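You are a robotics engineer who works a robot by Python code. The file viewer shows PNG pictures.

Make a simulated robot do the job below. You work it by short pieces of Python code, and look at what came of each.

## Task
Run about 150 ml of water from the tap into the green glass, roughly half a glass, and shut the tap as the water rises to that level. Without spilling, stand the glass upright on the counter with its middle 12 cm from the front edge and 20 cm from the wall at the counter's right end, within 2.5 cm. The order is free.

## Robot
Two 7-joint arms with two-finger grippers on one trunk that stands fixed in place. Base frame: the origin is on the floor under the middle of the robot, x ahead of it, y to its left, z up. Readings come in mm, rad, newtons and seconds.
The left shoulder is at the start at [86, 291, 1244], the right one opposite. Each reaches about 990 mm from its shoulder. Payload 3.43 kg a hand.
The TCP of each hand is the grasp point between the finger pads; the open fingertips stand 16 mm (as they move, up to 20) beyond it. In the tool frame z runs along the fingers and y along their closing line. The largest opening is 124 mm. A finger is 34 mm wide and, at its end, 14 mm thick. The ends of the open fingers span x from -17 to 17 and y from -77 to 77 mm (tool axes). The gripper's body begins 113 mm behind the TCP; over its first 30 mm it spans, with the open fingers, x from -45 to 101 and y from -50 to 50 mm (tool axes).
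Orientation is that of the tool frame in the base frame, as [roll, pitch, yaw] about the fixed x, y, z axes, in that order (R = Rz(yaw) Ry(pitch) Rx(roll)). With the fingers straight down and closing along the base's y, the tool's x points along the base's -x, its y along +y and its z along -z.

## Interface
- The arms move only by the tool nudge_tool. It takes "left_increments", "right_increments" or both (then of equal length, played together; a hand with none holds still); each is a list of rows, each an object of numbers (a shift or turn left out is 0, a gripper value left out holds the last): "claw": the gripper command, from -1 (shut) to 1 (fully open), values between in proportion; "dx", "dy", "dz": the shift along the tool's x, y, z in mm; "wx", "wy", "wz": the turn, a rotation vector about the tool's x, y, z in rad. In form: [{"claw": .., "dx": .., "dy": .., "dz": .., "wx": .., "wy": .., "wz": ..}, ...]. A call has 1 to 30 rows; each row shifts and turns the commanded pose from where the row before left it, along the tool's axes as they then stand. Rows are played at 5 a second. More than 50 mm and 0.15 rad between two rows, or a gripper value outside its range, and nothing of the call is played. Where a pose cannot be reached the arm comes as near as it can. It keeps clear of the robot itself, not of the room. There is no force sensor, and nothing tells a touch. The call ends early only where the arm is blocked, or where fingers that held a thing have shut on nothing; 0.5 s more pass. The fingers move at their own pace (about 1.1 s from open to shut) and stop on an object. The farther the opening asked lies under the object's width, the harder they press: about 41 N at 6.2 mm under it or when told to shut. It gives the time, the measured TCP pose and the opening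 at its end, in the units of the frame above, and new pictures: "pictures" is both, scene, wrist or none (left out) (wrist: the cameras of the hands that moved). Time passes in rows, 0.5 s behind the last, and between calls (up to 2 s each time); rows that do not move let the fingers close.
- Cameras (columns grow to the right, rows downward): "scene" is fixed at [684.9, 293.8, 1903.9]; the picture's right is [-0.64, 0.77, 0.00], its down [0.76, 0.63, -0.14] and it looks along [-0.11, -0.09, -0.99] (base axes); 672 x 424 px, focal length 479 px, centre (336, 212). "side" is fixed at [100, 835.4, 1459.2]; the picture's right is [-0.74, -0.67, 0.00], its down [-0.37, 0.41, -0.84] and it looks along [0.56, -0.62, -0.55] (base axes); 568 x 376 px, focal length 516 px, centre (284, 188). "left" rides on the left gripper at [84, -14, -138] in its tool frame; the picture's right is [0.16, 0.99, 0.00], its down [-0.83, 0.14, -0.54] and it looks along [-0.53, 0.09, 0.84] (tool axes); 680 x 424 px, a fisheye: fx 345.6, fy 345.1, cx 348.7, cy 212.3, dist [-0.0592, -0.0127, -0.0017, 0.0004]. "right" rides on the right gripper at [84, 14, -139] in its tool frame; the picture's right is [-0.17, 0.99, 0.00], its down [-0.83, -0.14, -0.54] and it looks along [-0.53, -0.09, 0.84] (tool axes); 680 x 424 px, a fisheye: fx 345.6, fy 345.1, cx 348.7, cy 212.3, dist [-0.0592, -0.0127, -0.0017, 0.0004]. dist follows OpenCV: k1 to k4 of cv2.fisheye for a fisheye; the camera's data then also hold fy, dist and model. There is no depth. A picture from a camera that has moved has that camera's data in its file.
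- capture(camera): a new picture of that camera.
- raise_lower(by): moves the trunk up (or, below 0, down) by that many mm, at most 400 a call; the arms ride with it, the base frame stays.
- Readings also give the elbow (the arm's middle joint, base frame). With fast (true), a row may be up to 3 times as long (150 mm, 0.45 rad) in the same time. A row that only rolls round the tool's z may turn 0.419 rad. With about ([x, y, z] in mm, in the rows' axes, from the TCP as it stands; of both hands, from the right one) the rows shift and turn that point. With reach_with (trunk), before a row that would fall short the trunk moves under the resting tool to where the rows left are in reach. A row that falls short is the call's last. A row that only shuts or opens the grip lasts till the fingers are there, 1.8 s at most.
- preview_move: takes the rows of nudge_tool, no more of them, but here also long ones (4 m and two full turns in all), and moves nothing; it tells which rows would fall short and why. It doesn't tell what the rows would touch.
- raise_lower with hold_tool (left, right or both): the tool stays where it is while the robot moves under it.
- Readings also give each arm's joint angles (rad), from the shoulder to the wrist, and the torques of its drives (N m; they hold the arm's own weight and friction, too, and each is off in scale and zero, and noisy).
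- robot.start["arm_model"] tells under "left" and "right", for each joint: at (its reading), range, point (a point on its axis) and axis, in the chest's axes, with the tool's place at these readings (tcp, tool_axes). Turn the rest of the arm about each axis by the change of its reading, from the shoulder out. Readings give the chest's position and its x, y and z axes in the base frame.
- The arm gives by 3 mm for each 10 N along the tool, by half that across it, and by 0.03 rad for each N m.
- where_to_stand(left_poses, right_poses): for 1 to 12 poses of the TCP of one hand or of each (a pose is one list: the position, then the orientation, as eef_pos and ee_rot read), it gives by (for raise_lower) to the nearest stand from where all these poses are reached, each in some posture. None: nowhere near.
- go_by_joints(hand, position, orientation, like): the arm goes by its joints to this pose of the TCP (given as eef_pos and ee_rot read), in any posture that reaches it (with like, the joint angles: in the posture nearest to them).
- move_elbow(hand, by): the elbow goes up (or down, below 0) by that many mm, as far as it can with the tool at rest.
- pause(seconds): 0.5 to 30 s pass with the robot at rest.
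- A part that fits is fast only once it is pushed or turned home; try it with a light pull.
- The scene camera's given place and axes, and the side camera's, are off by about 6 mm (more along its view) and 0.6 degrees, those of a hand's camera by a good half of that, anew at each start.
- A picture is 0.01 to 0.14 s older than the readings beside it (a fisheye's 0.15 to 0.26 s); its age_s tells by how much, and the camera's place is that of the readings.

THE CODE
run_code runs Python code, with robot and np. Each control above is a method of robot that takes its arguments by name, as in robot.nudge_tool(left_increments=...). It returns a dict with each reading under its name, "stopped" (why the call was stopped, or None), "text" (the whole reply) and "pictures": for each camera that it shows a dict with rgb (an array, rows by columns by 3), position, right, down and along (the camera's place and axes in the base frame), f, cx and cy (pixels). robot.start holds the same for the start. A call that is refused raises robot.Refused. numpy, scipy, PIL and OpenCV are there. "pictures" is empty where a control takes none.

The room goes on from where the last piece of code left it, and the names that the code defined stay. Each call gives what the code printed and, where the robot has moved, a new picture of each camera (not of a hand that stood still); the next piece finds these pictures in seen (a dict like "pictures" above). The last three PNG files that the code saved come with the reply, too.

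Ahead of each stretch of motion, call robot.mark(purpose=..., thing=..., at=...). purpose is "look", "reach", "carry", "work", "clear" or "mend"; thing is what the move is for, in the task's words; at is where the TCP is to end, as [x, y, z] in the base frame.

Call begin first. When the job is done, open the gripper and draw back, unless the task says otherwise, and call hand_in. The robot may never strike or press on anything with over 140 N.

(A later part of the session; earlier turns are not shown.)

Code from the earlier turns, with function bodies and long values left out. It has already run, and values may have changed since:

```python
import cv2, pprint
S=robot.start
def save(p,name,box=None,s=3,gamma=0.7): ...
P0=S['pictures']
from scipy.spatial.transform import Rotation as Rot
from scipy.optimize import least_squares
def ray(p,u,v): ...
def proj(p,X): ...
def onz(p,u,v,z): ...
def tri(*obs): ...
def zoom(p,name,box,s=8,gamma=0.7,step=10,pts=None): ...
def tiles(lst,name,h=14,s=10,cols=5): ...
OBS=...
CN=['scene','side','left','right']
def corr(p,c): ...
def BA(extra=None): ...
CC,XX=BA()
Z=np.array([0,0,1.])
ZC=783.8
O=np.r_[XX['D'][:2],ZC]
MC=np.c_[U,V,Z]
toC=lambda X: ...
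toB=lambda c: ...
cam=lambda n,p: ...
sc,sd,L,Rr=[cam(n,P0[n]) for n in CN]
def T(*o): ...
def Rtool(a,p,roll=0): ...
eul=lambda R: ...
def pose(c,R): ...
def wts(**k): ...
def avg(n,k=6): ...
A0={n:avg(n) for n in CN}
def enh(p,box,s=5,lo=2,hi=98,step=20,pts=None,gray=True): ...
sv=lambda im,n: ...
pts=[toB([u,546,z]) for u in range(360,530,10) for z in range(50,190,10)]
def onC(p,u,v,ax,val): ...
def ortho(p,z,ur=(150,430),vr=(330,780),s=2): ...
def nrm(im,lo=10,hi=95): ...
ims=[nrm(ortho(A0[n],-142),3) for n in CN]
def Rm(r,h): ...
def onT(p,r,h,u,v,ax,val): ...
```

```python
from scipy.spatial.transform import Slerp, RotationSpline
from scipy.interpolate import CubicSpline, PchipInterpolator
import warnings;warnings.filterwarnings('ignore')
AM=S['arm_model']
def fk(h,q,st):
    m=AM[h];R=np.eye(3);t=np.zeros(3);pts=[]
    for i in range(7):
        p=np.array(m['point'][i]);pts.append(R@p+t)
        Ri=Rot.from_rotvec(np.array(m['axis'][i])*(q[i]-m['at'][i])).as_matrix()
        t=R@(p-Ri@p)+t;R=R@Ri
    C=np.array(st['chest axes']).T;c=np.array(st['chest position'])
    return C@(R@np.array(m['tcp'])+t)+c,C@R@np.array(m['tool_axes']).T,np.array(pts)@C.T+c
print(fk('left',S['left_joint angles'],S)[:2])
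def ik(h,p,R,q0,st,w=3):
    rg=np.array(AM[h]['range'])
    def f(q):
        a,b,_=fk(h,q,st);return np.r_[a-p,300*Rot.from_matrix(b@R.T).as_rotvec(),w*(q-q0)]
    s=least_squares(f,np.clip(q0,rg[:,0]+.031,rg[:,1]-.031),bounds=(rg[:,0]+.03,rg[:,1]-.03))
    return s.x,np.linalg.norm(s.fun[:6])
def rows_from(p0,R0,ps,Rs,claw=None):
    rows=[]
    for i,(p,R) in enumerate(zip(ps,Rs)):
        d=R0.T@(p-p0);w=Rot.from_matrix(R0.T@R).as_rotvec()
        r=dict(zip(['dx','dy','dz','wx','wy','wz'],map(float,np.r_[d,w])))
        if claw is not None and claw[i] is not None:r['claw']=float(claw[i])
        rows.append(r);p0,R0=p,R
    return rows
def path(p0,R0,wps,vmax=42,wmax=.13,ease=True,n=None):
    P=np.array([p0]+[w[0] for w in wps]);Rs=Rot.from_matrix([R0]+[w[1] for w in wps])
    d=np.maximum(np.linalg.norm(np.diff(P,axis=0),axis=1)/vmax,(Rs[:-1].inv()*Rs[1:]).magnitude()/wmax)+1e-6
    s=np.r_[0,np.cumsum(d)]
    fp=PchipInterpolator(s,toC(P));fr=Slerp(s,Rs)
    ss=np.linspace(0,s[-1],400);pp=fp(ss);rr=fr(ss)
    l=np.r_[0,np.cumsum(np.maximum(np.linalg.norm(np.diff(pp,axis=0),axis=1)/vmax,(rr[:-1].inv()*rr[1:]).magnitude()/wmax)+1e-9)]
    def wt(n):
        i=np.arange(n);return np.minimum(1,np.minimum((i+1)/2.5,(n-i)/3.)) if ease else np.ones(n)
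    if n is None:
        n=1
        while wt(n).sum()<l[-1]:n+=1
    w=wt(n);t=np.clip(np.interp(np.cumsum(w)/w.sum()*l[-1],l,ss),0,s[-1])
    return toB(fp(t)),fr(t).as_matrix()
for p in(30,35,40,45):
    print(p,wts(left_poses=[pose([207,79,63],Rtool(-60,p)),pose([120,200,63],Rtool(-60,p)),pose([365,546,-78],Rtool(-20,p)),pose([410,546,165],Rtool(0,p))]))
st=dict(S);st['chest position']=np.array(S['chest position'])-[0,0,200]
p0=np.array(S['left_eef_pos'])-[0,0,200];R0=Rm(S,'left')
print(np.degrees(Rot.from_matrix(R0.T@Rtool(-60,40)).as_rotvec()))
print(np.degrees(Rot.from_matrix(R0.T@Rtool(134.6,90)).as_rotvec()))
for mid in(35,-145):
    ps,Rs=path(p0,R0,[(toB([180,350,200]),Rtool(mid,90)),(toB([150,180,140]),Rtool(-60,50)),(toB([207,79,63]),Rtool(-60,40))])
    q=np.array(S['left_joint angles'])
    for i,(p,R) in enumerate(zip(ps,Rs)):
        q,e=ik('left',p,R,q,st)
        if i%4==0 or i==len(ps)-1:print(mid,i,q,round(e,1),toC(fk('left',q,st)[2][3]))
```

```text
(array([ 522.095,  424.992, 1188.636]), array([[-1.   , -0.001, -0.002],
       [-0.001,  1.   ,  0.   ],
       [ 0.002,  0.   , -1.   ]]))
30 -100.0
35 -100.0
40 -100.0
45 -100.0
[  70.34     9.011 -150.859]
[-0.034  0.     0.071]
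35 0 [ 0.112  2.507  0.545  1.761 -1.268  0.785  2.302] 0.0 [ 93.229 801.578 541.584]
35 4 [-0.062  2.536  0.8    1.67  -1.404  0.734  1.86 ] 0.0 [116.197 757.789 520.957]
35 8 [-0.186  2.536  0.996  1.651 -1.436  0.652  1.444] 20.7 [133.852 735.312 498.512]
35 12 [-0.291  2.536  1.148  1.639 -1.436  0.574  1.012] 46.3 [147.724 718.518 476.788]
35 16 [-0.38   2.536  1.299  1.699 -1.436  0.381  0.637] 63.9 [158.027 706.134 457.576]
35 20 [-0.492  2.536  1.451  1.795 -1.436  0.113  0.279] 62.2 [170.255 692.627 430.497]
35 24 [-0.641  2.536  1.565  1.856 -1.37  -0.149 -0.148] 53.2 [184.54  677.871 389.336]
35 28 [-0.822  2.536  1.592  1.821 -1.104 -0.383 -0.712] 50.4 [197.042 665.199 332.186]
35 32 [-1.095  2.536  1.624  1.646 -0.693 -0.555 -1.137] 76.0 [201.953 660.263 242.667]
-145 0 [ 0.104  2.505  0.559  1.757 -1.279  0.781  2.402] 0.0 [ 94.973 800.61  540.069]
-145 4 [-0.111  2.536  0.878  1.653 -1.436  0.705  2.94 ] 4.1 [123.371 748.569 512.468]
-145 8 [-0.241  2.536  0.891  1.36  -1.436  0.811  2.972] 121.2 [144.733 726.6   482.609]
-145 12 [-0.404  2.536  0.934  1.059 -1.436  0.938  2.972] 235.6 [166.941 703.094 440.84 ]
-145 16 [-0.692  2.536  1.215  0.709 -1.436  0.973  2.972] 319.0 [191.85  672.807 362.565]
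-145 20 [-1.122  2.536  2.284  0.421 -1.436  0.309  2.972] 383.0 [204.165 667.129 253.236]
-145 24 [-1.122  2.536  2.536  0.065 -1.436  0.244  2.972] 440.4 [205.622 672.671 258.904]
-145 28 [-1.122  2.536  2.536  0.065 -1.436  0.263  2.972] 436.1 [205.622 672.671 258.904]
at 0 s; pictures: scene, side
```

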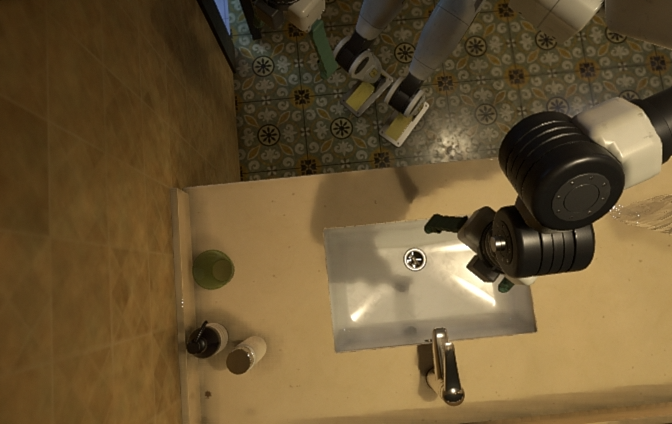

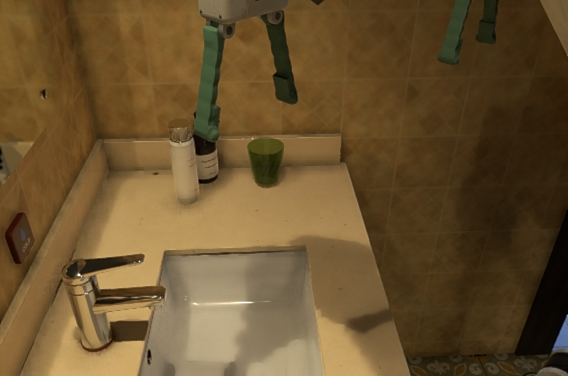

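```python
print('left end',onC(L,644,100,2,0),onC(L,640,72,2,0),onC(L,660,55,2,0))
rng=np.random.default_rng(0)
rg=np.array(AM['left']['range'])
st=dict(S);st['chest position']=np.array(S['chest position'])-[0,0,130]
for nm,c,R in[('glass',[207,79,63],Rtool(-60,40)),('basin',[365,546,-78],Rtool(-20,40)),('lever',[410,546,165],Rtool(0,35))]:
    sol=[]
    for i in range(70):
        q,e=ik('left',toB(c),R,rng.uniform(rg[:,0],rg[:,1]),st,w=.5)
        if e<1:sol.append(np.r_[q,toC(fk('left',q,st)[2][3]),np.minimum(q-rg[:,0],rg[:,1]-q).min()])
    sol=np.array(sol);sol=sol[np.lexsort((sol[:,9],sol[:,1]>1.57))]
    print(nm);print(np.round(sol[::2],2))
```

```text
left end [ 601.053 1121.483    0.   ] [ 530.435 1132.727    0.   ] [ 525.695 1257.81     0.   ]
glass
[[  1.24  -0.12  -0.27   1.42  -0.1   -1.25  -2.97 -20.21 531.21  61.26   0.03]
 [  1.22  -0.22  -0.21   1.42   0.18  -1.25   2.97 -51.21 513.86  61.28   0.03]
 [  1.22  -0.22  -0.21   1.42   0.18  -1.25   2.97 -51.22 513.86  61.28   0.03]
 [  1.22  -0.25  -0.19   1.41   0.26  -1.24   2.87 -60.43 507.71  63.13   0.13]
 [  1.22  -0.29  -0.15   1.4    0.36  -1.23   2.73 -72.53 498.98  66.93   0.11]
 [  1.23  -0.36  -0.1    1.39   0.5   -1.2    2.54 -89.63 485.6   74.98   0.04]
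 [  1.23  -0.37  -0.08   1.39   0.52  -1.19   2.5  -93.32 482.59  77.14   0.03]
 [  1.23  -0.37  -0.08   1.39   0.52  -1.19   2.5  -93.32 482.58  77.14   0.03]
 [  1.23  -0.37  -0.08   1.39   0.52  -1.19   2.5  -93.32 482.58  77.14   0.03]
 [  1.23  -0.37  -0.08   1.39   0.52  -1.19   2.5  -93.32 482.58  77.14   0.03]
 [  1.48   0.18  -0.64   1.35  -0.77  -1.06  -1.94  91.58 566.43 126.16   0.58]
 [  1.97   0.35  -1.49   1.35  -0.79  -0.64  -1.15 161.33 570.59 281.58   0.68]
 [  2.11   0.33  -1.74   1.36  -0.72  -0.54  -0.98 160.19 562.35 326.59   0.73]
 [  2.23   0.29  -1.96   1.37  -0.64  -0.46  -0.82 151.19 551.04 366.68   0.6 ]
 [  2.5    0.05  -2.54   1.41  -0.34  -0.29  -0.38  88.71 503.97 455.36   0.03]
 [  2.5    0.05  -2.54   1.41  -0.34  -0.29  -0.38  88.71 503.97 455.36   0.03]]
basin
[[   0.62   -0.01    0.38    1.97    0.19   -1.15    2.97 -122.65  723.57  -49.55    0.03]
 [   0.62   -0.01    0.38    1.97    0.19   -1.15    2.97 -122.65  723.55  -49.55    0.03]
 [   0.62   -0.01    0.38    1.97    0.19   -1.15    2.97 -122.66  723.54  -49.55    0.03]
 [   0.64   -0.06    0.41    1.96    0.22   -1.15    2.9  -128.    708.15  -48.28    0.1 ]
 [   0.54    0.18    0.26    1.97    0.06   -1.17   -2.95  -90.55  793.83  -44.93    0.06]
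 [   0.74   -0.22    0.55    1.96    0.31   -1.13    2.59 -145.02  641.2   -34.      0.18]
 [   0.76   -0.24    0.57    1.96    0.32   -1.13    2.55 -146.52  632.35  -31.05    0.16]
 [   0.82   -0.31    0.65    1.96    0.34   -1.11    2.42 -150.17  603.54  -19.59    0.09]
 [   0.88   -0.36    0.73    1.96    0.36   -1.1     2.31 -151.73  578.     -6.95    0.04]
 [   0.88   -0.37    0.74    1.96    0.36   -1.1     2.29 -151.82  574.07   -4.78    0.03]
 [   0.88   -0.37    0.74    1.96    0.36   -1.1     2.29 -151.82  574.07   -4.77    0.03]
 [   0.49    0.55    0.05    1.97   -0.18   -1.16   -2.29  -12.94  893.27    3.93    0.55]
 [   0.5     0.65   -0.02    1.96   -0.24   -1.15   -2.14    8.97  911.15   23.34    0.55]
 [   0.55    0.86   -0.2     1.96   -0.33   -1.12   -1.8    59.61  939.19   76.17    0.55]
 [   0.72    1.06   -0.5     1.96   -0.38   -1.09   -1.48  109.33  948.08  139.9     0.55]
 [   0.74    1.08   -0.53    1.96   -0.38   -1.08   -1.46  113.38  947.86  145.7     0.55]
 [   0.93    1.17   -0.8     1.96   -0.39   -1.06   -1.3   136.92  943.    181.79    0.55]
 [   1.      1.19   -0.89    1.96   -0.39   -1.06   -1.26  143.03  940.6   191.88    0.55]
 [   1.1     1.21   -1.01    1.96   -0.39   -1.05   -1.2   150.28  937.02  204.33    0.55]
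 [   1.35    1.24   -1.31    1.96   -0.39   -1.04   -1.1   164.55  927.19  230.65    0.55]
 [   1.43    1.24   -1.4     1.96   -0.39   -1.03   -1.06  168.59  923.59  238.64    0.55]
 [   1.64    1.24   -1.65    1.96   -0.38   -1.02   -0.99  178.02  913.38  258.42    0.55]
 [   1.82    1.22   -1.87    1.96   -0.37   -1.01   -0.91  185.84  902.39  276.42    0.55]
 [   1.91    1.21   -1.99    1.96   -0.37   -1.01   -0.87  190.01  895.27  286.8     0.55]
 [   2.3     1.05   -2.54    1.96   -0.32   -0.97   -0.62  207.93  841.16  346.33    0.03]
 [   2.28   -0.19    2.54    1.97    0.13   -0.91    0.68   59.03  454.37  372.28    0.03]
 [   2.28   -0.19    2.54    1.97    0.13   -0.91    0.68   59.03  454.38  372.29    0.03]
 [   2.28   -0.19    2.54    1.97    0.13   -0.91    0.68   59.04  454.38  372.3     0.03]
 [  -0.78    2.15    0.51    1.96   -0.3    -0.97   -0.55  210.24  824.38  360.19    0.37]
 [  -0.68    2.33    0.27    1.96   -0.25   -0.94   -0.35  210.71  767.08  396.78    0.24]
 [  -0.64    2.54    0.07    1.97   -0.18   -0.93   -0.14  199.39  697.66  423.96    0.03]
 [  -0.64    2.54    0.07    1.97   -0.18   -0.93   -0.14  199.39  697.66  423.96    0.03]]
lever
[[  1.11   0.3    0.31   2.02  -0.98  -1.88  -1.91  75.49 689.99  42.5    0.12]
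 [  1.16   0.22   0.4    2.    -1.18  -1.92  -1.84  67.26 656.67  45.96   0.09]
 [  1.03   0.61  -0.04   2.06  -0.19  -1.82  -2.23 109.69 789.92  66.71   0.19]
 [  1.54  -0.37   0.62   1.98   1.44  -0.67   1.38 -30.47 447.22 158.03   0.03]
 [  1.54  -0.37   0.62   1.98   1.44  -0.67   1.38 -30.46 447.22 158.04   0.03]
 [  1.54  -0.37   0.62   1.98   1.44  -0.67   1.38 -30.46 447.21 158.04   0.03]
 [  1.54  -0.37   0.62   1.98   1.44  -0.67   1.38 -30.46 447.21 158.05   0.03]
 [  1.54  -0.37   0.62   1.98   1.44  -0.67   1.38 -30.46 447.21 158.05   0.03]
 [  1.59   1.05  -1.2    2.     1.26  -1.93  -2.8  193.56 848.01 232.96   0.07]
 [  2.74   0.86  -2.32   1.98  -1.44  -0.67   0.29 188.85 793.22 471.27   0.03]
 [  2.74   0.86  -2.32   1.98  -1.44  -0.67   0.29 188.84 793.21 471.28   0.03]
 [  2.74   0.86  -2.32   1.98  -1.44  -0.67   0.29 188.84 793.21 471.29   0.03]
 [  2.74   0.86  -2.32   1.98  -1.44  -0.67   0.29 188.84 793.19 471.3    0.03]
 [  2.85   0.76  -2.54   1.99  -1.29  -0.61   0.33 172.96 775.3  508.88   0.03]
 [  2.85   0.76  -2.54   1.99  -1.29  -0.61   0.33 172.96 775.29 508.88   0.03]
 [  2.79  -0.37   2.46   2.06   0.06  -0.36   0.86 -44.84 463.71 541.59   0.03]
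 [  2.83  -0.32   2.54   2.06  -0.01  -0.36   0.83 -35.54 478.47 555.86   0.03]
 [ -0.41   2.28   0.82   1.98  -1.44  -0.67   0.29 188.84 793.2  471.29   0.03]
 [ -0.31   2.36   0.64   1.99  -1.32  -0.62   0.33 175.83 778.7  502.93   0.15]
 [ -0.22   2.47   0.45   2.    -1.17  -0.56   0.37 157.07 755.69 536.98   0.09]
 [ -0.19   2.54   0.37   2.01  -1.09  -0.54   0.4  145.84 741.21 552.93   0.03]
 [ -0.19   2.54   0.37   2.01  -1.09  -0.54   0.4  145.84 741.21 552.93   0.03]
 [ -0.19   2.54   0.37   2.01  -1.09  -0.54   0.4  145.84 741.21 552.94   0.03]
 [ -0.19   2.54   0.37   2.01  -1.09  -0.54   0.4  145.84 741.21 552.94   0.03]]
at 0 s; pictures: none, as the robot has not moved
```

```python
q0=np.array(S['left_joint angles'])
def simj(q0,q1,st,h='left',show=False):
    a=fk(h,q0,st)[0];b=fk(h,q1,st)[0];dev=0;lo=1e9
    for t in np.linspace(0,1,11):
        p,R,pts=fk(h,q0+(q1-q0)*t,st)
        s=np.clip((p-a)@(b-a)/((b-a)@(b-a)),0,1);dev=max(dev,np.linalg.norm(p-a-s*(b-a)));lo=min(lo,p[2]-min(a[2],b[2]))
        if show:print(round(t,1),np.round(toC(p)),np.round(toC(pts[5])),np.round(toC(pts[3])))
    return round(dev),round(lo)
for c in([140,200,330],[150,280,350],[170,380,380]):
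  for g in([1.6,.5,-.8,1.7,-.7,-.9,-1.6],[2.,.55,-1.5,1.7,-.7,-.6,-1.1],[2.4,.5,-2,1.7,-.7,-.5,-.7],[2.6,.3,-2.4,1.7,-.4,-.3,-.4]):
    q1,e=ik('left',toB(c),Rtool(-60,40),np.array(g),S)
    print(c,q1,round(e,1),simj(q0,q1,S))
for p in(45,55,65,75):
    for g in([2,1.1,-1.6,1.9,-1,-.9,-.5],[2.5,.9,-2.1,1.9,-1,-.6,0]):
        print(p,ik('left',toB([410,546,165]),Rtool(0,p),np.array(g),st))
```

```text
[140, 200, 330] [ 2.127  0.504 -1.267  1.904 -1.436 -0.661 -0.565] 0.2 (241, -141)
[140, 200, 330] [ 2.299  0.526 -1.512  1.925 -1.266 -0.58  -0.511] 0.1 (235, -135)
[140, 200, 330] [ 2.6    0.477 -1.934  1.955 -0.969 -0.461 -0.396] 0.0 (221, -127)
[140, 200, 330] [ 2.882  0.298 -2.361  1.98  -0.615 -0.363 -0.242] 0.0 (206, -122)
[150, 280, 350] [ 2.253  0.702 -1.337  2.146 -1.436 -0.535 -0.449] 0.2 (219, -123)
[150, 280, 350] [ 2.386  0.715 -1.519  2.155 -1.311 -0.504 -0.43 ] 0.1 (216, -120)
[150, 280, 350] [ 2.712  0.667 -1.962  2.173 -1.001 -0.439 -0.371] 0.0 (207, -115)
[150, 280, 350] [ 2.937  0.549 -2.289  2.184 -0.737 -0.396 -0.311] 0.0 (201, -113)
[170, 380, 380] [ 2.349  0.98  -1.288  2.355 -1.436 -0.352 -0.471] 0.2 (198, -99)
[170, 380, 380] [ 2.466  0.993 -1.443  2.357 -1.351 -0.346 -0.467] 0.1 (200, -99)
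[170, 380, 380] [ 2.848  0.965 -1.944  2.362 -1.076 -0.328 -0.453] 0.0 (203, -103)
[170, 380, 380] [ 2.937  0.941 -2.065  2.363 -1.002 -0.324 -0.449] 0.1 (203, -104)
45 (array([ 2.718,  0.932, -2.186,  1.882, -1.436, -0.483,  0.101]), np.float64(0.11925885328404445))
45 (array([ 2.718,  0.931, -2.187,  1.883, -1.436, -0.483,  0.102]), np.float64(0.02253926313983231))
55 (array([ 2.713,  0.945, -2.123,  1.753, -1.436, -0.284, -0.049]), np.float64(0.09704139926802428))
55 (array([ 2.717,  0.943, -2.129,  1.753, -1.433, -0.282, -0.048]), np.float64(0.02391538932870799))
65 (array([ 2.718,  0.918, -2.121,  1.591, -1.436, -0.075, -0.185]), np.float64(0.09312899104718644))
65 (array([ 2.718,  0.918, -2.121,  1.591, -1.436, -0.074, -0.185]), np.float64(0.043265951758698275))
75 (array([ 2.724,  0.855, -2.178,  1.396, -1.436,  0.155, -0.325]), np.float64(0.11404892853851875))
75 (array([ 2.724,  0.855, -2.178,  1.396, -1.436,  0.155, -0.324]), np.float64(0.07888369850711424))
at 0 s; pictures: none, as the robot has not moved
```

```python
for c,p in(([140,200,260],40),([130,230,240],40),([150,280,240],40),([140,200,240],55)):
  for g in([2.,.55,-1.5,1.7,-.7,-.6,-1.1],[2.4,.5,-2,1.7,-.7,-.5,-.7]):
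    q1,e=ik('left',toB(c),Rtool(-60,p),np.array(g),S)
    print(c,p,q1,round(e,1),simj(q0,q1,S))
q1,e=ik('left',toB([130,230,240]),Rtool(-60,40),np.array([2.2,.5,-1.8,1.7,-.7,-.5,-.7]),S)
print(q1,simj(q0,q1,S,show=True))
print(toC(S['right_eef_pos']),toC(fk('right',S['right_joint angles'],S)[2]))
```

```text
[140, 200, 260] 40 [ 2.152  0.542 -1.538  1.931 -1.164 -0.719 -0.596] 0.1 (263, -109)
[140, 200, 260] 40 [ 2.47   0.474 -1.984  1.957 -0.882 -0.602 -0.447] 0.0 (249, -104)
[130, 230, 240] 40 [ 2.133  0.589 -1.571  2.039 -1.17  -0.771 -0.537] 0.1 (267, -98)
[130, 230, 240] 40 [ 2.457  0.512 -2.014  2.06  -0.883 -0.678 -0.409] 0.0 (251, -92)
[150, 280, 240] 40 [ 2.136  0.741 -1.578  2.156 -1.135 -0.758 -0.581] 0.1 (258, -83)
[150, 280, 240] 40 [ 2.483  0.664 -2.049  2.171 -0.841 -0.695 -0.486] 0.0 (247, -79)
[140, 200, 240] 55 [ 2.21   0.449 -1.548  1.728 -1.289 -0.417 -0.603] 0.0 (259, -97)
[140, 200, 240] 55 [ 2.485  0.397 -1.965  1.771 -0.99  -0.256 -0.47 ] 0.0 (239, -86)
0.0 [232. 545. 405.] [232. 545. 650.] [ 94. 806. 740.]
0.1 [297. 635. 401.] [272. 662. 643.] [ 87. 901. 715.]
0.2 [331. 701. 361.] [293. 751. 597.] [ 84. 975. 661.]
0.3 [343. 723. 295.] [301. 794. 526.] [  90. 1018.  590.]
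0.4 [338. 693. 226.] [300. 784. 450.] [ 107. 1027.  514.]
0.5 [320. 619. 173.] [287. 728. 390.] [ 134. 1001.  449.]
0.6 [288. 522. 147.] [259. 645. 357.] [165. 947. 407.]
0.7 [245. 422. 149.] [214. 555. 352.] [194. 874. 395.]
0.8 [198. 336. 170.] [155. 477. 365.] [212. 792. 415.]
0.9 [156. 272. 201.] [ 91. 423. 383.] [213. 714. 463.]
1.0 [130. 230. 240.] [ 36. 393. 397.] [192. 647. 532.]
[ 2.341  0.555 -1.854  2.053 -0.991 -0.71  -0.459] (258, -93)
[-128.195  313.945  404.   ] [[-530.884  406.593  461.652]
 [-584.212  353.999  461.652]
 [-527.176  287.754  537.095]
 [-370.099  154.615  713.723]
 [-169.824  345.734  711.348]
 [-128.412  314.338  650.234]
 [-128.399  314.411  595.254]]
at 0 s; pictures: none, as the robot has not moved
```

```python
p0=np.array(S['left_eef_pos']);R0=Rm(S,'left')
for wps in([(toB([130,230,240]),Rtool(-60,40))],
           [(toB([200,500,380]),Rtool(35,90)),(toB([160,400,300]),Rtool(-60,50)),(toB([130,230,240]),Rtool(-60,40))]):
    rows=rows_from(p0,R0,[w[0] for w in wps],[w[1] for w in wps])
    r=robot.preview_move(left_increments=rows);print(r['text'],list(r.keys()))
res=[]
for c in([170,380,330],[170,300,330],[100,330,330],[100,400,330],[170,330,300]):
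 for a,p in((-60,40),(-60,60),(-60,80),(-90,50),(0,90),(-30,60)):
  for g in([2.4,.5,-2,1.7,-.7,-.5,-.7],[2.9,.5,-2.4,1.7,-.4,-.3,-.4],[1.6,1.,-1,1.7,-1.2,-.3,-.4]):
    q1,e=ik('left',toB(c),Rtool(a,p),np.array(g),S)
    if e<1:res.append((simj(q0,q1,S),c,a,p,np.round(q1,2)))
res.sort(key=lambda r:-r[0][1])
for r in res[:25]:print(r)
```

```text
left hand would fall short: row 1 (row 1: joint 5, 7 at its end (1 is at the shoulder); short by 283.0 mm and 2.234 rad; another posture of the arm reaches the last pose; with reach_with the robot looks for a place from which the rows are in reach) ['stopped', 'text', 'left hand would fall short', 'pictures']
every row is in reach ['stopped', 'text', 'every row is in reach', 'pictures']
((184, -45), [100, 400, 330], -90, 50, array([ 2.74,  1.1 , -1.91,  2.35, -0.92,  0.02, -1.02]))
((175, -46), [170, 380, 330], -90, 50, array([ 1.93,  1.02, -0.89,  2.08, -1.4 , -0.01, -1.31]))
((162, -46), [100, 400, 330], -90, 50, array([ 1.96,  1.02, -0.87,  2.34, -1.43, -0.01, -1.04]))
((188, -48), [100, 400, 330], -90, 50, array([ 2.94,  1.05, -2.16,  2.35, -0.79,  0.03, -1.01]))
((199, -49), [170, 330, 300], -90, 50, array([ 2.62,  0.96, -1.98,  2.03, -0.78,  0.04, -1.21]))
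((190, -50), [170, 330, 300], -90, 50, array([ 1.91,  0.91, -0.97,  1.99, -1.35, -0.11, -1.34]))
((195, -51), [170, 380, 330], -90, 50, array([ 2.7 ,  1.09, -1.94,  2.12, -0.89,  0.11, -1.22]))
((181, -56), [100, 330, 330], -90, 50, array([ 2.94,  0.81, -2.28,  2.21, -0.6 ,  0.02, -0.94]))
((182, -57), [100, 330, 330], -90, 50, array([ 2.69,  0.9 , -1.92,  2.2 , -0.85, -0.01, -0.99]))
((175, -58), [100, 400, 330], -60, 80, array([ 2.94,  0.58, -2.1 ,  2.06, -1.14,  0.42, -0.39]))
((198, -59), [170, 380, 330], -90, 50, array([ 2.94,  1.02, -2.28,  2.13, -0.7 ,  0.14, -1.18]))
((197, -59), [170, 330, 300], -90, 50, array([ 2.94,  0.8 , -2.49,  2.05, -0.43,  0.1 , -1.11]))
((182, -61), [100, 400, 330], -60, 60, array([ 2.94,  0.74, -2.04,  2.36, -1.1 , -0.01, -0.23]))
((183, -62), [100, 400, 330], -60, 60, array([ 2.9 ,  0.75, -1.98,  2.36, -1.15, -0.01, -0.23]))
((179, -62), [100, 400, 330], -60, 80, array([ 2.83,  0.62, -1.95,  2.05, -1.28,  0.38, -0.42]))
((175, -65), [100, 400, 330], 0, 90, array([ 2.94,  0.47, -2.19,  1.9 , -1.16,  0.62,  0.55]))
((175, -66), [100, 330, 330], -90, 50, array([ 2.  ,  0.84, -0.97,  2.17, -1.44, -0.12, -1.06]))
((183, -67), [100, 400, 330], -60, 80, array([ 2.7 ,  0.65, -1.76,  2.03, -1.44,  0.34, -0.44]))
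((193, -68), [170, 300, 330], -90, 50, array([ 2.65,  0.87, -1.96,  1.95, -0.8 ,  0.1 , -1.17]))
((185, -69), [100, 400, 330], -60, 60, array([ 2.59,  0.8 , -1.58,  2.35, -1.44, -0.03, -0.25]))
((191, -70), [170, 300, 330], -90, 50, array([ 1.99,  0.82, -0.99,  1.89, -1.39, -0.1 , -1.33]))
((172, -70), [100, 330, 330], -60, 80, array([ 2.94,  0.38, -2.22,  1.86, -1.  ,  0.49, -0.39]))
((179, -71), [100, 330, 330], -60, 60, array([ 2.94,  0.54, -2.14,  2.17, -0.96,  0.01, -0.23]))
((185, -72), [100, 400, 330], 0, 90, array([ 2.75,  0.54, -1.9 ,  1.86, -1.44,  0.53,  0.49]))
((185, -72), [100, 400, 330], 0, 90, array([ 2.75,  0.54, -1.9 ,  1.86, -1.44,  0.52,  0.49]))
at 0 s; pictures: scene, side
```

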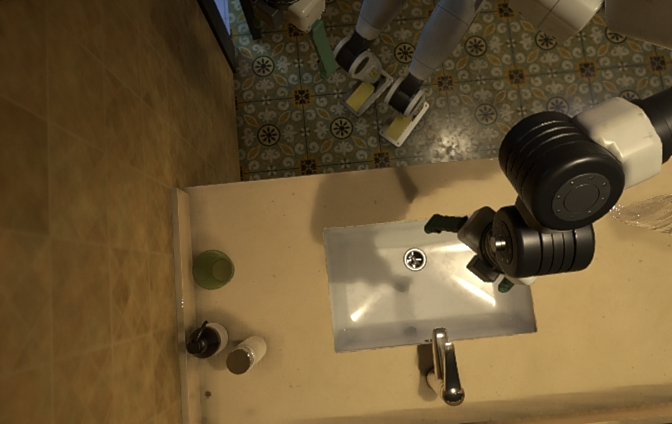

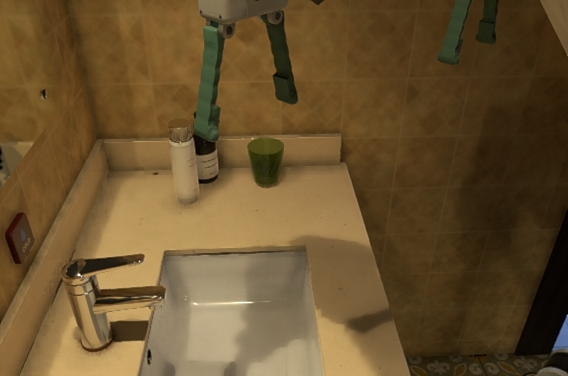

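```python
def pv(wps,r,h='left'):
    rows=rows_from(np.array(r[h+'_eef_pos']),Rm(r,h),[w[0] for w in wps],[w[1] for w in wps])
    return robot.preview_move(**{h+'_increments':rows})['text']
W=lambda c,a,p,roll=0:(toB(c),Rtool(a,p,roll))
print(ik('left',toB([130,230,240]),Rtool(-60,40),np.array([-.5,2.5,1.2,1.8,-1,-.5,-.5]),S))
print(ik('left',toB([207,79,193]),Rtool(-60,40),np.array([-.5,2.5,1.2,1.8,-1,-.5,-.5]),S))
print(pv([W([200,500,380],35,90),W([160,400,300],-60,50),W([130,230,260],-60,40),W([207,79,193],-60,40)],S))
print(pv([W([200,500,380],35,90),W([160,400,300],-60,50),W([130,230,260],-60,40),W([207,79,63],-60,40)],S))
print(pv([W([210,470,380],35,90),W([150,180,260],-60,40),W([207,79,193],-60,40)],S))
q1,e=ik('left',toB([170,330,290]),Rtool(-90,50),np.array([1.9,.9,-.97,2,-1.35,-.11,-1.34]),S);print(q1,simj(q0,q1,S,show=True))
```

```text
(array([-1.036,  2.536,  1.602,  2.043, -1.166, -0.776, -0.57 ]), np.float64(3.680677790225951))
(array([-1.122,  2.536,  1.485,  1.631, -0.538, -0.555, -1.167]), np.float64(78.57231972938676))
left hand would fall short: row 4 (row 4: joint 2 at its end (1 is at the shoulder); short by 159.0 mm and 0.0 rad; another posture of the arm reaches the last pose; with reach_with the robot looks for a place from which the rows are in reach)
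left hand would fall short: row 4 (row 4: joint 1, 2 at its end (1 is at the shoulder); short by 216.0 mm and 0.0 rad; another posture of the arm reaches the last pose; with reach_with the robot looks for a place from which the rows are in reach)
left hand would fall short: row 2, 3 (row 2: joint 2, 5 at its end (1 is at the shoulder); short by 197.0 mm and 1.117 rad; another posture of the arm reaches the last pose; with reach_with the robot looks for a place from which the rows are in reach)
0.0 [232. 545. 405.] [232. 545. 650.] [ 94. 806. 740.]
0.1 [275. 611. 413.] [260. 636. 657.] [ 88. 884. 722.]
0.2 [302. 664. 400.] [277. 712. 639.] [ 84. 949. 685.]
0.3 [315. 695. 369.] [287. 765. 602.] [ 85. 996. 634.]
0.4 [319. 698. 328.] [292. 788. 554.] [  93. 1022.  575.]
0.5 [315. 671. 288.] [294. 781. 506.] [ 108. 1025.  516.]
0.6 [304. 619. 258.] [291. 745. 468.] [ 129. 1007.  463.]
0.7 [283. 550. 244.] [279. 689. 445.] [154. 969. 424.]
0.8 [254. 473. 246.] [256. 621. 441.] [180. 915. 402.]
0.9 [216. 397. 263.] [220. 551. 454.] [201. 852. 402.]
1.0 [170. 330. 290.] [170. 488. 478.] [214. 785. 422.]
[ 1.883  0.915 -0.971  1.989 -1.33  -0.126 -1.357] (192, -46)
at 0 s; pictures: scene, side
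```

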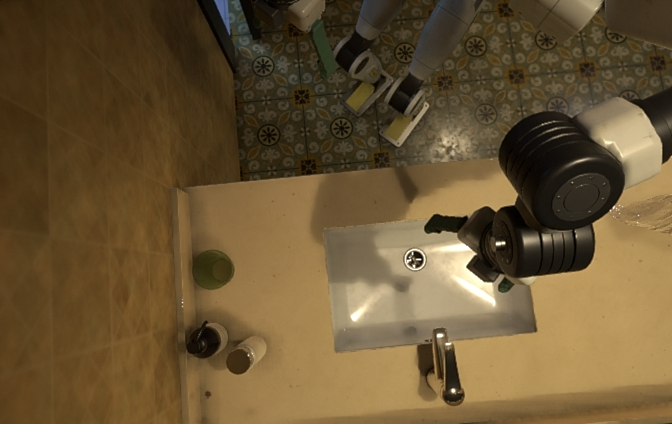

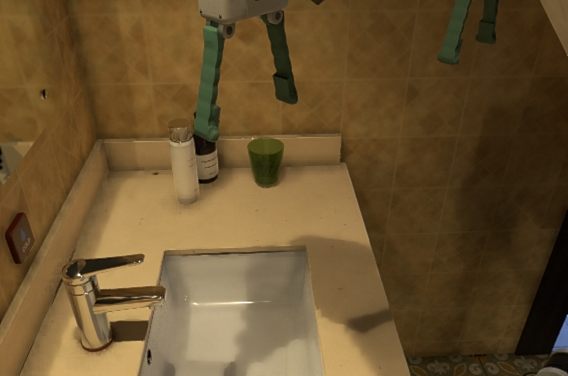

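```python
c=[165,330,315];Rg=Rtool(-90,50)
q1,e=ik('left',toB(c),Rg,np.array([2.1,.93,-1.25,2,-1.2,-.08,-1.3]),S);print(q1,simj(q0,q1,S))
best=None
for cc in([165,330,315],[165,340,300],[165,350,300],[160,360,305]):
    q1,e=ik('left',toB(cc),Rg,np.array([2.1,.93,-1.25,2,-1.2,-.08,-1.3]),S);d=simj(q0,q1,S);print(cc,d)
    if d[0]<197 and d[1]>-47:best=cc;break
LOG=[]
def rep(r,h='left'):
    global cur
    cur=r;LOG.append(r);R=Rm(r,h);z=R[:,2]@MC
    print('t',r['clock'],'stop',r['stopped'],h,toC(r[h+'_eef_pos']),'az %.1f pitch %.1f yz %.3f'%(np.degrees(np.arctan2(z[1],z[0])),-np.degrees(np.arcsin(z[2])),R[2,1]),'gap',r[h+'_finger_gap'],'\n  q',r[h+'_joint angles'],'tau',r[h+'_joint torques'],'elbow',toC(r[h+'_elbow']))
    return r
fl=lambda a:[float(x) for x in a]
if best:
    robot.mark(purpose='reach',thing='green glass',at=fl(toB([207,79,63])))
    r=rep(robot.go_by_joints(hand='left',position=fl(toB(best)),orientation=fl(eul(Rg)),like=fl(q1)))
    if r['stopped'] is None:
        r=rep(robot.raise_lower(by=-130));print(r['text'])
```

```text
[ 2.12   0.958 -1.23   2.009 -1.214 -0.041 -1.282] (190, -54)
[165, 330, 315] (190, -54)
[165, 340, 300] (191, -46)
t 6.7 stop None left [164.601 339.518 300.1  ] az -89.7 pitch 50.0 yz -0.001 gap 124.1 
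  q [2.037, 0.981, -1.166, 2.039, -1.227, -0.072, -1.299] tau [23.87, 0.98, 8.54, -1.22, 1.14, -0.43, 0.0] elbow [214.187 804.797 453.9  ]
t 8.9 stop None left [163.761 340.656 171.3  ] az -90.0 pitch 50.0 yz 0.002 gap 124.1 
  q [1.881, 0.918, -0.784, 2.105, -1.452, -0.138, -1.283] tau [23.42, 3.0, 7.44, -0.72, 1.22, -0.59, -0.1] elbow [227.76  775.352 273.2  ]
clock: 8.9
left_eef_pos: [620.1, 232.8, 955.1]
left_ee_rot: [3.139, -0.699, -0.774]
left_finger_gap: 124.1
left_joint angles: [1.881, 0.918, -0.784, 2.105, -1.452, -0.138, -1.283]
left_joint torques: [23.42, 3.0, 7.44, -0.72, 1.22, -0.59, -0.1]
left_elbow: [355.4, 583.5, 1057.0]
right_eef_pos: [432.8, 5.3, 1058.2]
right_ee_rot: [-3.14, 0.002, 3.141]
right_finger_gap: 124.0
right_joint angles: [2.909, 0.058, -1.534, 1.81, -1.459, 0.688, -2.909]
right_joint torques: [20.11, 7.17, 7.23, -4.86, 0.22, -0.25, 0.17]
right_elbow: [406.7, -282.5, 1370.1]
trunk travel left (down, up): [-270.0, 320.0]
chest position: [90.8, 0.7, 1133.2]
chest axes: [[0.7994, 0.0, -0.6008], [0.0, 1.0, 0.0001], [0.6008, -0.0001, 0.7994]]
at 9 s; pictures: scene, right, left, side
```

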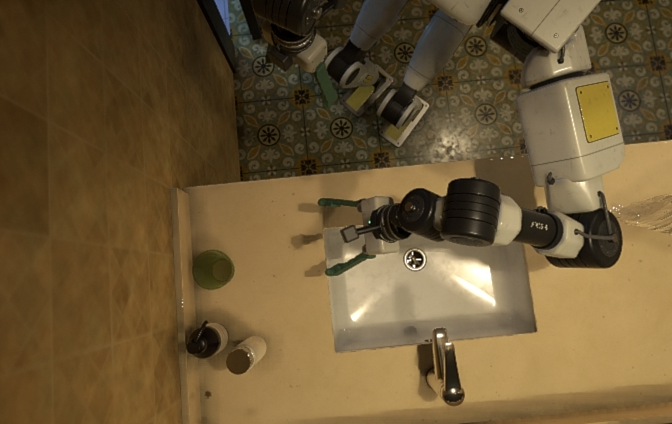

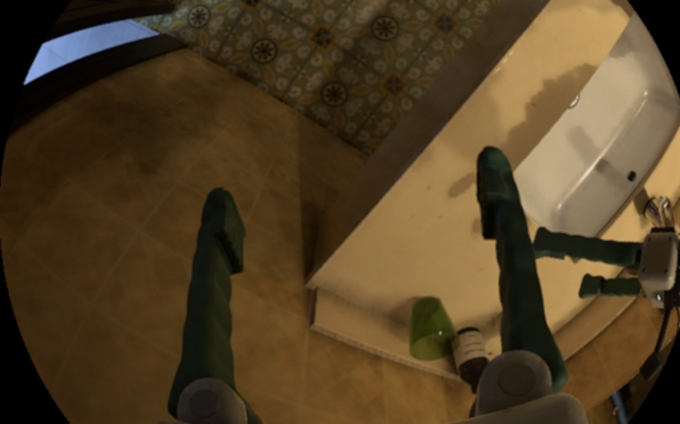

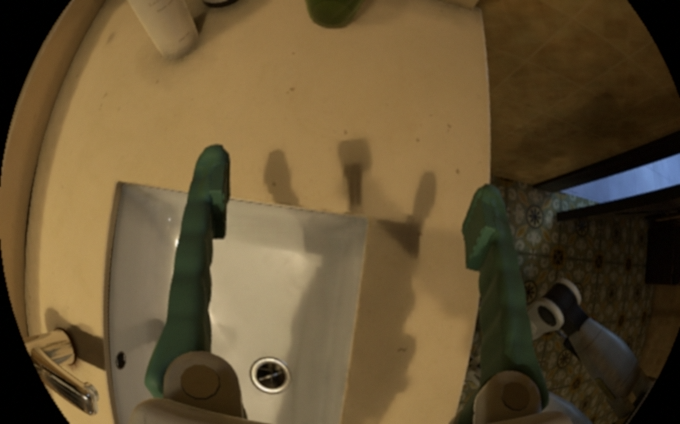

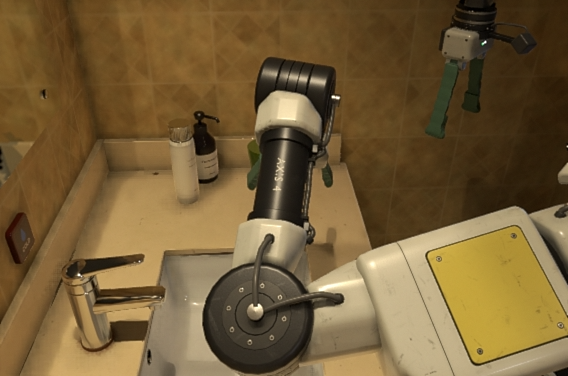

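```python
def avgraw(n,k=6):
    ps=[robot.capture(camera=n)['pictures'][n] for i in range(k)]
    q=dict(ps[-1]);q['rgb']=np.mean([p['rgb'] for p in ps],0);return q
P1={n:avgraw(n) for n in CN};S1=cur
A1={n:cam(n,P1[n]) for n in CN}
lst=[]
for n in 'ABDGHM':
    uv=proj(A1['left'],XX[n]);print(n,uv);lst.append((A1['left'],*uv))
for n in 'BDFHM':
    uv=proj(A1['right'],XX[n]);print(n,uv);lst.append((A1['right'],*uv))
tiles(lst,'a.png',cols=4)
sv(enh(A1['left'],(10,290,200,424),s=7,gray=False,lo=0,hi=99.5,step=10),'b.png')
sv(enh(A1['right'],(540,60,680,240),s=6,gray=False,lo=0,hi=99.5,step=10),'c.png')
```

```text
A [362.005 219.19 ]
B [110.451 184.308]
D [476.574   7.395]
G [265.223 377.367]
H [116.752 361.907]
M [285.037  90.233]
B [575.6   263.241]
D [306.134 285.974]
F [310.332 327.574]
H [631.29  175.743]
M [481.087 269.231]
at 9 s; pictures: a.png, b.png, c.png
```

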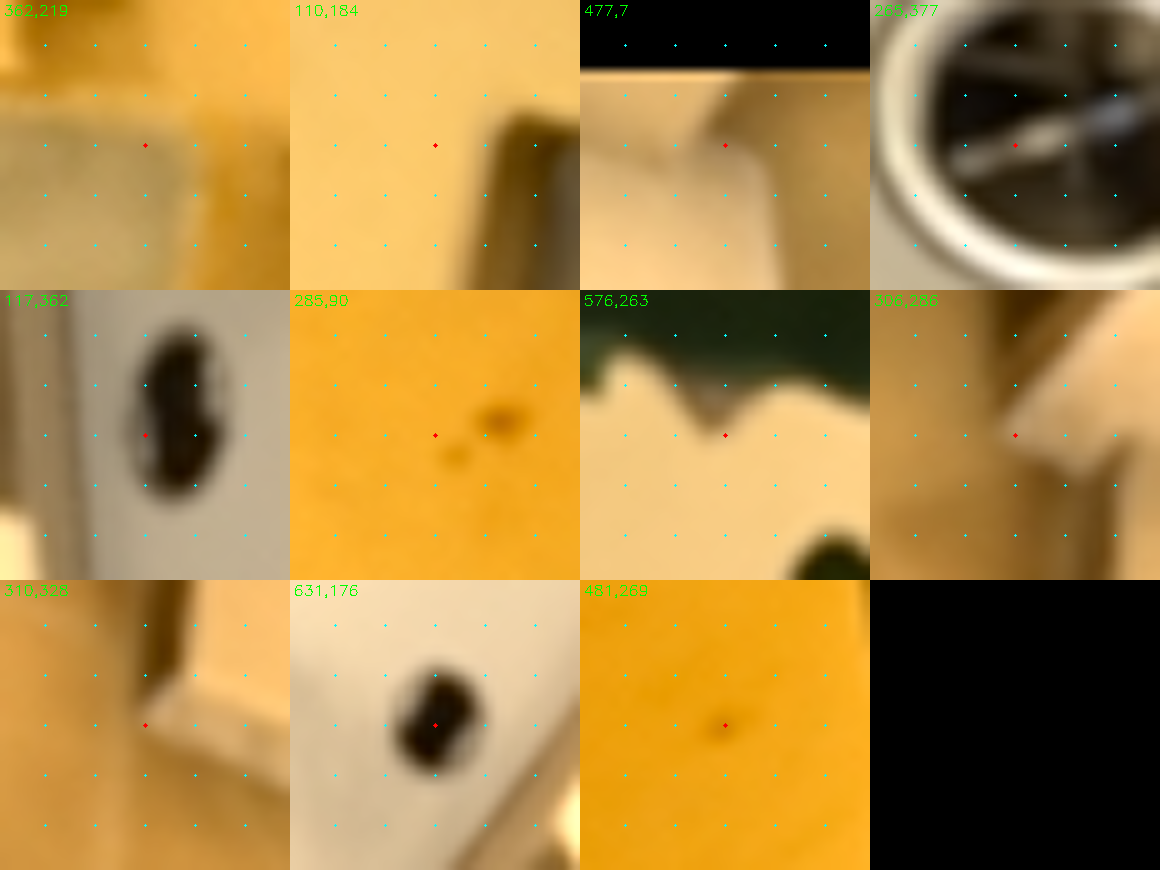

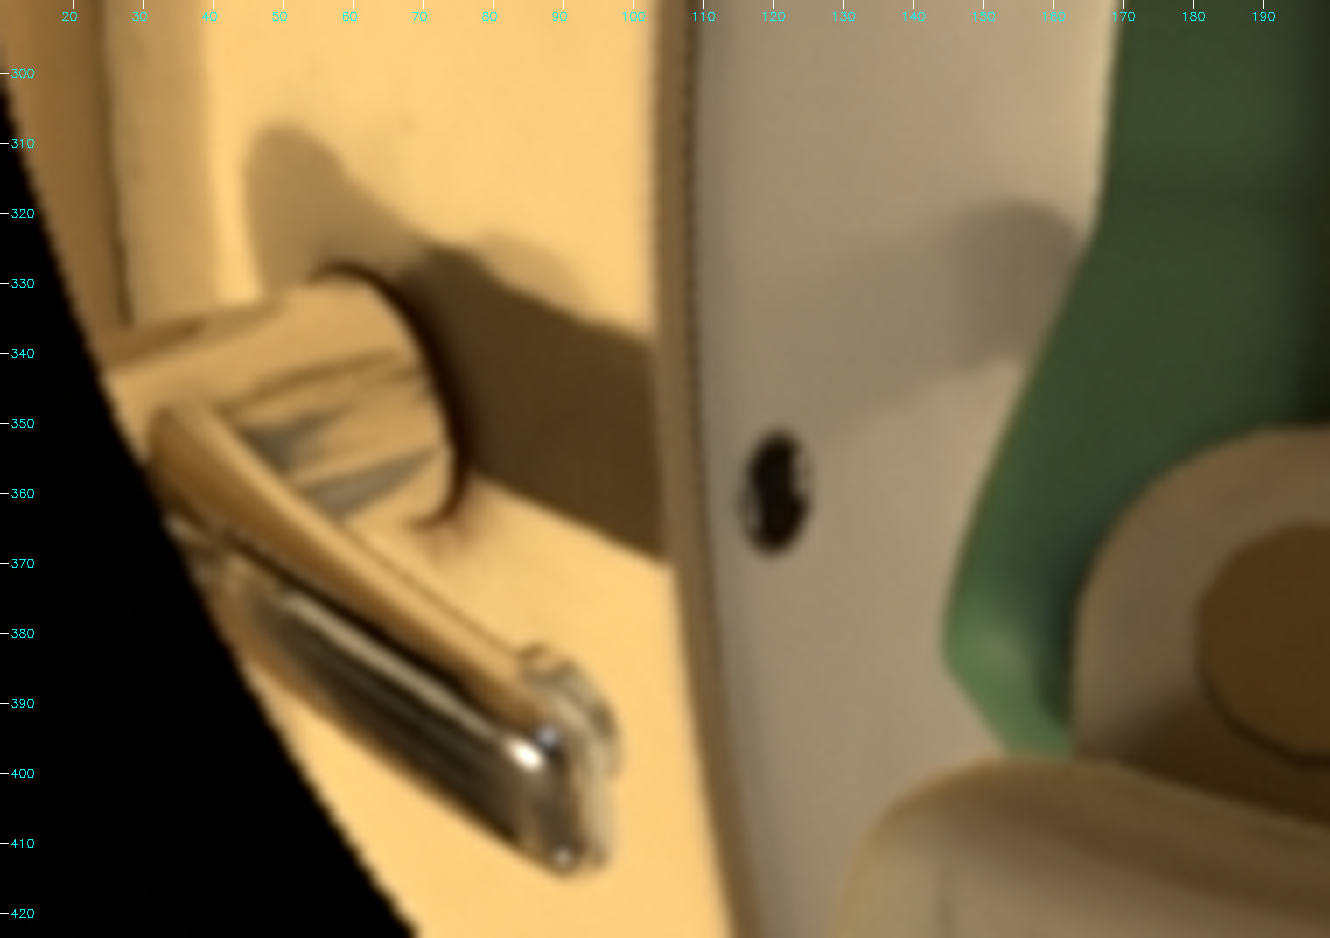

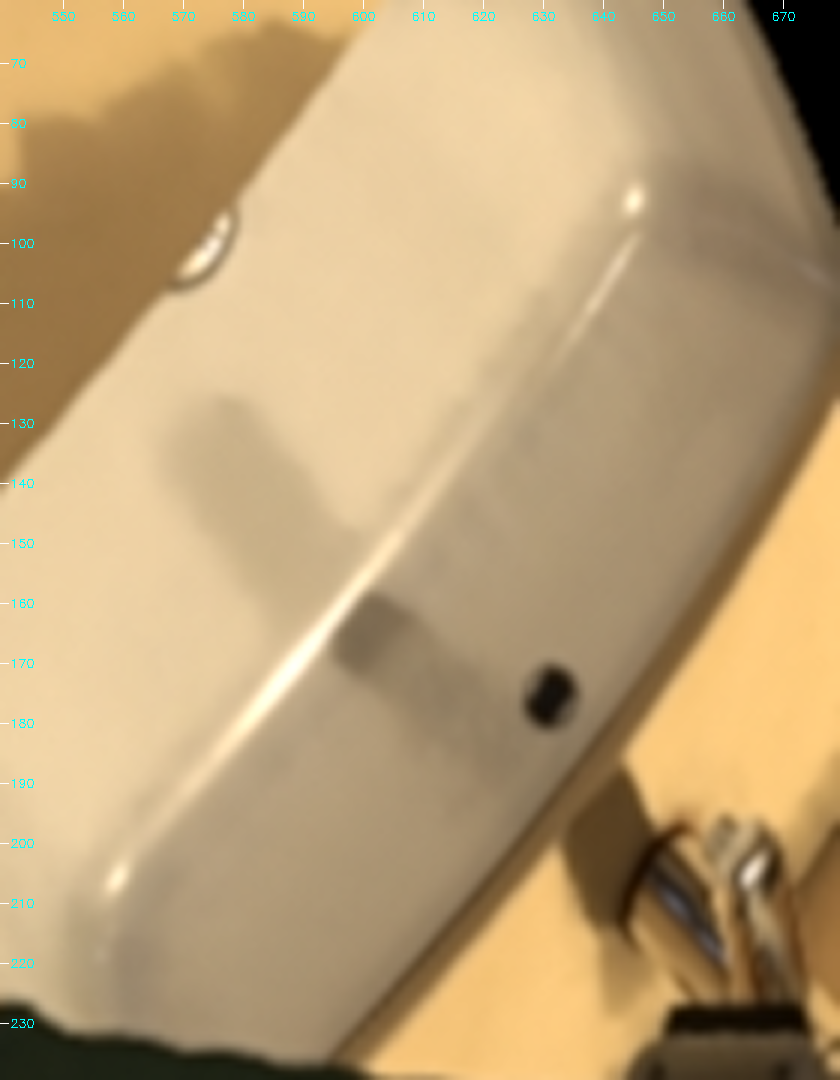

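```python
def add(cn,p,d):
    for n,(u,v) in d.items():OBS.setdefault(n,[]).append((cn,p,u,v))
add('left',P1['left'],dict(A=(367.5,216.5),B=(116,180.5),D=(480.5,7.5),G=(270.5,375),H=(120,360),M=(291.3,88.7)))
add('right',P1['right'],dict(B=(574.5,263.8),D=(304,286),F=(309,327.5),H=(631.3,175.5),M=(480.7,269)))
add('left',P0['left'],dict(M=(235.5,152)));OBS['M'].pop()
def BA():
    names=list(OBS)
    ids=sorted({id(o[1]) for n in names for o in OBS[n] if o[0] in('left','right')});k0=24+6*len(ids)
    X0=np.array([tri(*[o[1:] for o in OBS[n]])[0] for n in names])
    def un(x):return {n:x[6*i:6*i+6] for i,n in enumerate(CN)},{n:x[24+6*i:30+6*i] for i,n in enumerate(ids)},dict(zip(names,x[k0:].reshape(-1,3)))
    def f(x):
        C,D,X=un(x);r=[]
        for n in CN:
            k=1 if n in('scene','side') else .55
            r+=list(C[n][:3]/(np.array([4,4,6])*k))+list(C[n][3:]/(0.007*k))
        for d in D.values():r+=list(d[:3]/.5)+list(d[3:]/.0012)
        for n in names:
            for cn,p,u,v in OBS[n]: r+=list((proj(corr(p,C[cn]+D.get(id(p),0)),X[n])-[u,v])/0.6)
        zs=np.array([X[n][2] for n in 'ABCDIKM']);r+=list((zs-zs.mean())/.5)
        r+=[(X['E'][2]-X['F'][2]),(X['J'][2]-X['F'][2])]
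        return np.array(r)
    s=least_squares(f,np.r_[np.zeros(k0),X0.ravel()],x_scale=np.r_[np.tile([1,1,1,.001,.001,.001],k0//6),np.ones(X0.size)],loss='soft_l1',f_scale=2)
    print('cost',s.cost,len(s.fun),abs(s.fun).max())
    return un(s.x)
def refit():
    global CC,DD,XX,O,ZC,cam,sc,sd,L,Rr
    CC,DD,XX=BA();pprint.pprint(CC)
    cam=lambda n,p:corr(p,CC[n]+DD.get(id(p),0))
    sc,sd,L,Rr=[cam(n,P0[n]) for n in CN]
    for n in XX:print(n,toC(XX[n]))
refit()
A1={n:cam(n,P1[n]) for n in CN}
R=Rm(cur,'left');tp=np.array(cur['left_eef_pos'])
pts=[tp+R@[x,y,z] for x in(-17,17) for y,z in((-77,8),(77,8),(-69,16),(69,16),(-50,-31),(50,-31))]
a=enh(A1['scene'],(305,185,400,290),s=8,gray=False,lo=0,hi=99.5,pts=pts)
b=enh(A1['right'],(520,210,640,315),s=8,gray=False,lo=0,hi=99.5,pts=pts)
sv(np.hstack([a,b]),'a.png')
```

```text
cost 19.8857518009482 163 2.3907119429404133
{'left': array([-1.181, -0.56 , -1.062, -0.001,  0.003,  0.004]),
 'right': array([-2.549,  2.039, -0.296, -0.002, -0.004,  0.001]),
 'scene': array([ 0.749, -1.046, -2.5  , -0.001,  0.001, -0.   ]),
 'side': array([ 0.04 ,  2.073,  5.295, -0.   ,  0.005, -0.004])}
A [129.78  320.775  -1.669]
B [413.994 320.335  -1.978]
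C [414.937 783.982  -1.804]
D [-4.101 -4.924 -1.711]
E [14.939  8.75  82.829]
F [12.796 -4.5   82.756]
G [ 218.675  551.194 -148.662]
H [415.234 545.931 -46.028]
I [473.554  25.72   -1.732]
J [607.094  -4.616  82.653]
K [589.608   6.512  -1.876]
M [226.593 195.968  -1.678]
cap [382.6   139.789 189.869]
rim [202.072  79.126  98.547]
at 9 s; pictures: a.png
```

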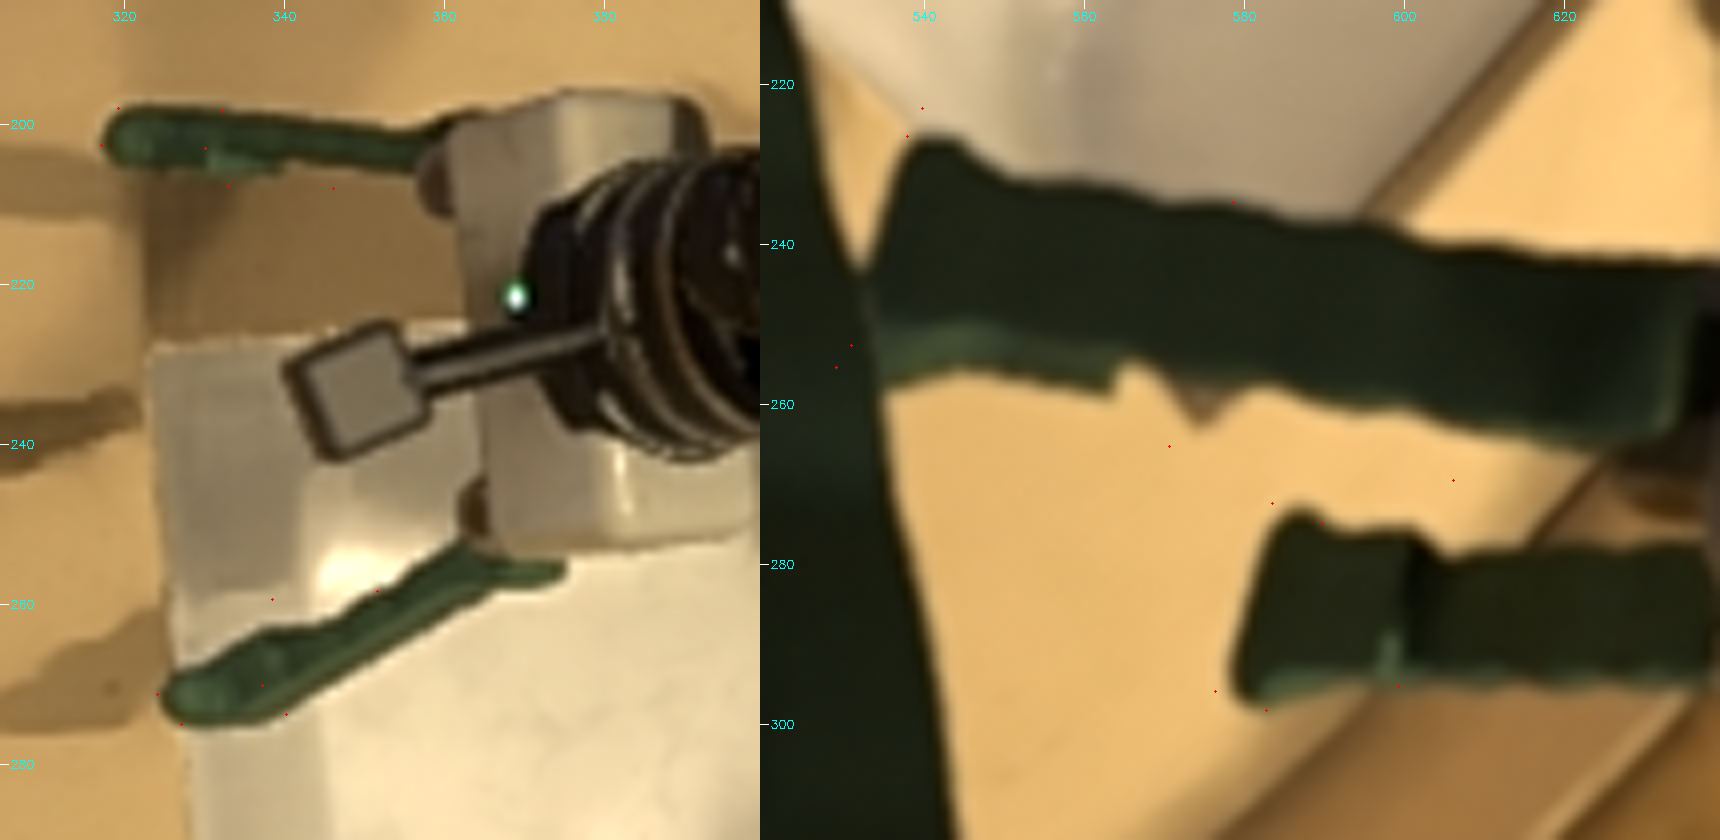

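```python
th=np.radians(45.33);U=np.array([np.cos(th),np.sin(th),0]);V=np.array([-np.sin(th),np.cos(th),0]);MC=np.c_[U,V,Z]
ZC=782.0;O=np.r_[XX['D'][:2],ZC]
G0=toC(XX['rim']);print(G0,toC(onz(sd,266,181.5,ZC)),toC(onz(sc,223,270,ZC)))
hd=lambda a:np.array([np.cos(np.radians(a)),np.sin(np.radians(a)),0])
gp=np.r_[G0[:2],68]+4*hd(-75)
pre=gp-85*hd(-75)+[0,0,35]
print(pv([W(pre,-75,40),W(gp,-75,40),W(gp+[0,30,40],-75,40),W([260,500,110],-30,40),W([300,546,-40],-12,40),W([365,546,-75],-12,40)],cur))
def move(wps,h='left',claw=None,pics=None,start=None,**k):
    p0,R0=start if start else (np.array(cur[h+'_eef_pos']),Rm(cur,h))
    ps,Rs=path(p0,R0,wps,**k)
    cl=None
    if claw is not None:cl=claw(len(ps)) if callable(claw) else [claw]*len(ps)
    rows=rows_from(p0,R0,ps,Rs,cl);assert len(rows)<=30,len(rows)
    a={h+'_increments':rows}
    t=robot.preview_move(**a)['text']
    assert 'every row' in t,t
    if pics:a['pictures']=pics
    print(len(rows),'rows');return rep(robot.nudge_tool(**a),h)
def glasspts(c,ax=np.array([0,0,1.]),hs=(0,100),n=36):
    ax=np.array(ax,float);ax/=np.linalg.norm(ax);e1=np.cross([0,1,0],ax);e1/=np.linalg.norm(e1);e2=np.cross(ax,e1)
    return np.array([toB(np.array(c)+ax*h+(26.5+.155*h)*(np.cos(t)*e1+np.sin(t)*e2)) for h in hs for t in np.linspace(0,2*np.pi,n,endpoint=False)])
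robot.mark(purpose='reach',thing='green glass',at=fl(toB(gp)))
move([W(pre,-75,40)])
P2={n:avgraw(n,3) for n in CN};S2=cur
sv(enh(cam('left',P2['left']),(170,0,530,260),s=4,gray=False,lo=0,hi=99.5,pts=glasspts(np.r_[G0[:2],0])),'a.png')
```

```text
[206.041  84.375 100.347] [205.316  83.044   0.   ] [205.949  84.838   0.   ]
every row is in reach
7 rows
t 10.8 stop None left [187.62  162.866 102.6  ] az -74.7 pitch 40.0 yz -0.007 gap 124.1 
  q [1.878, 0.607, -1.124, 1.758, -0.99, -0.606, -1.354] tau [28.7, 1.47, 8.49, 3.81, 1.27, -0.33, -0.08] elbow [212.426 663.928 238.7  ]
at 11 s; pictures: scene, left, side, a.png
```

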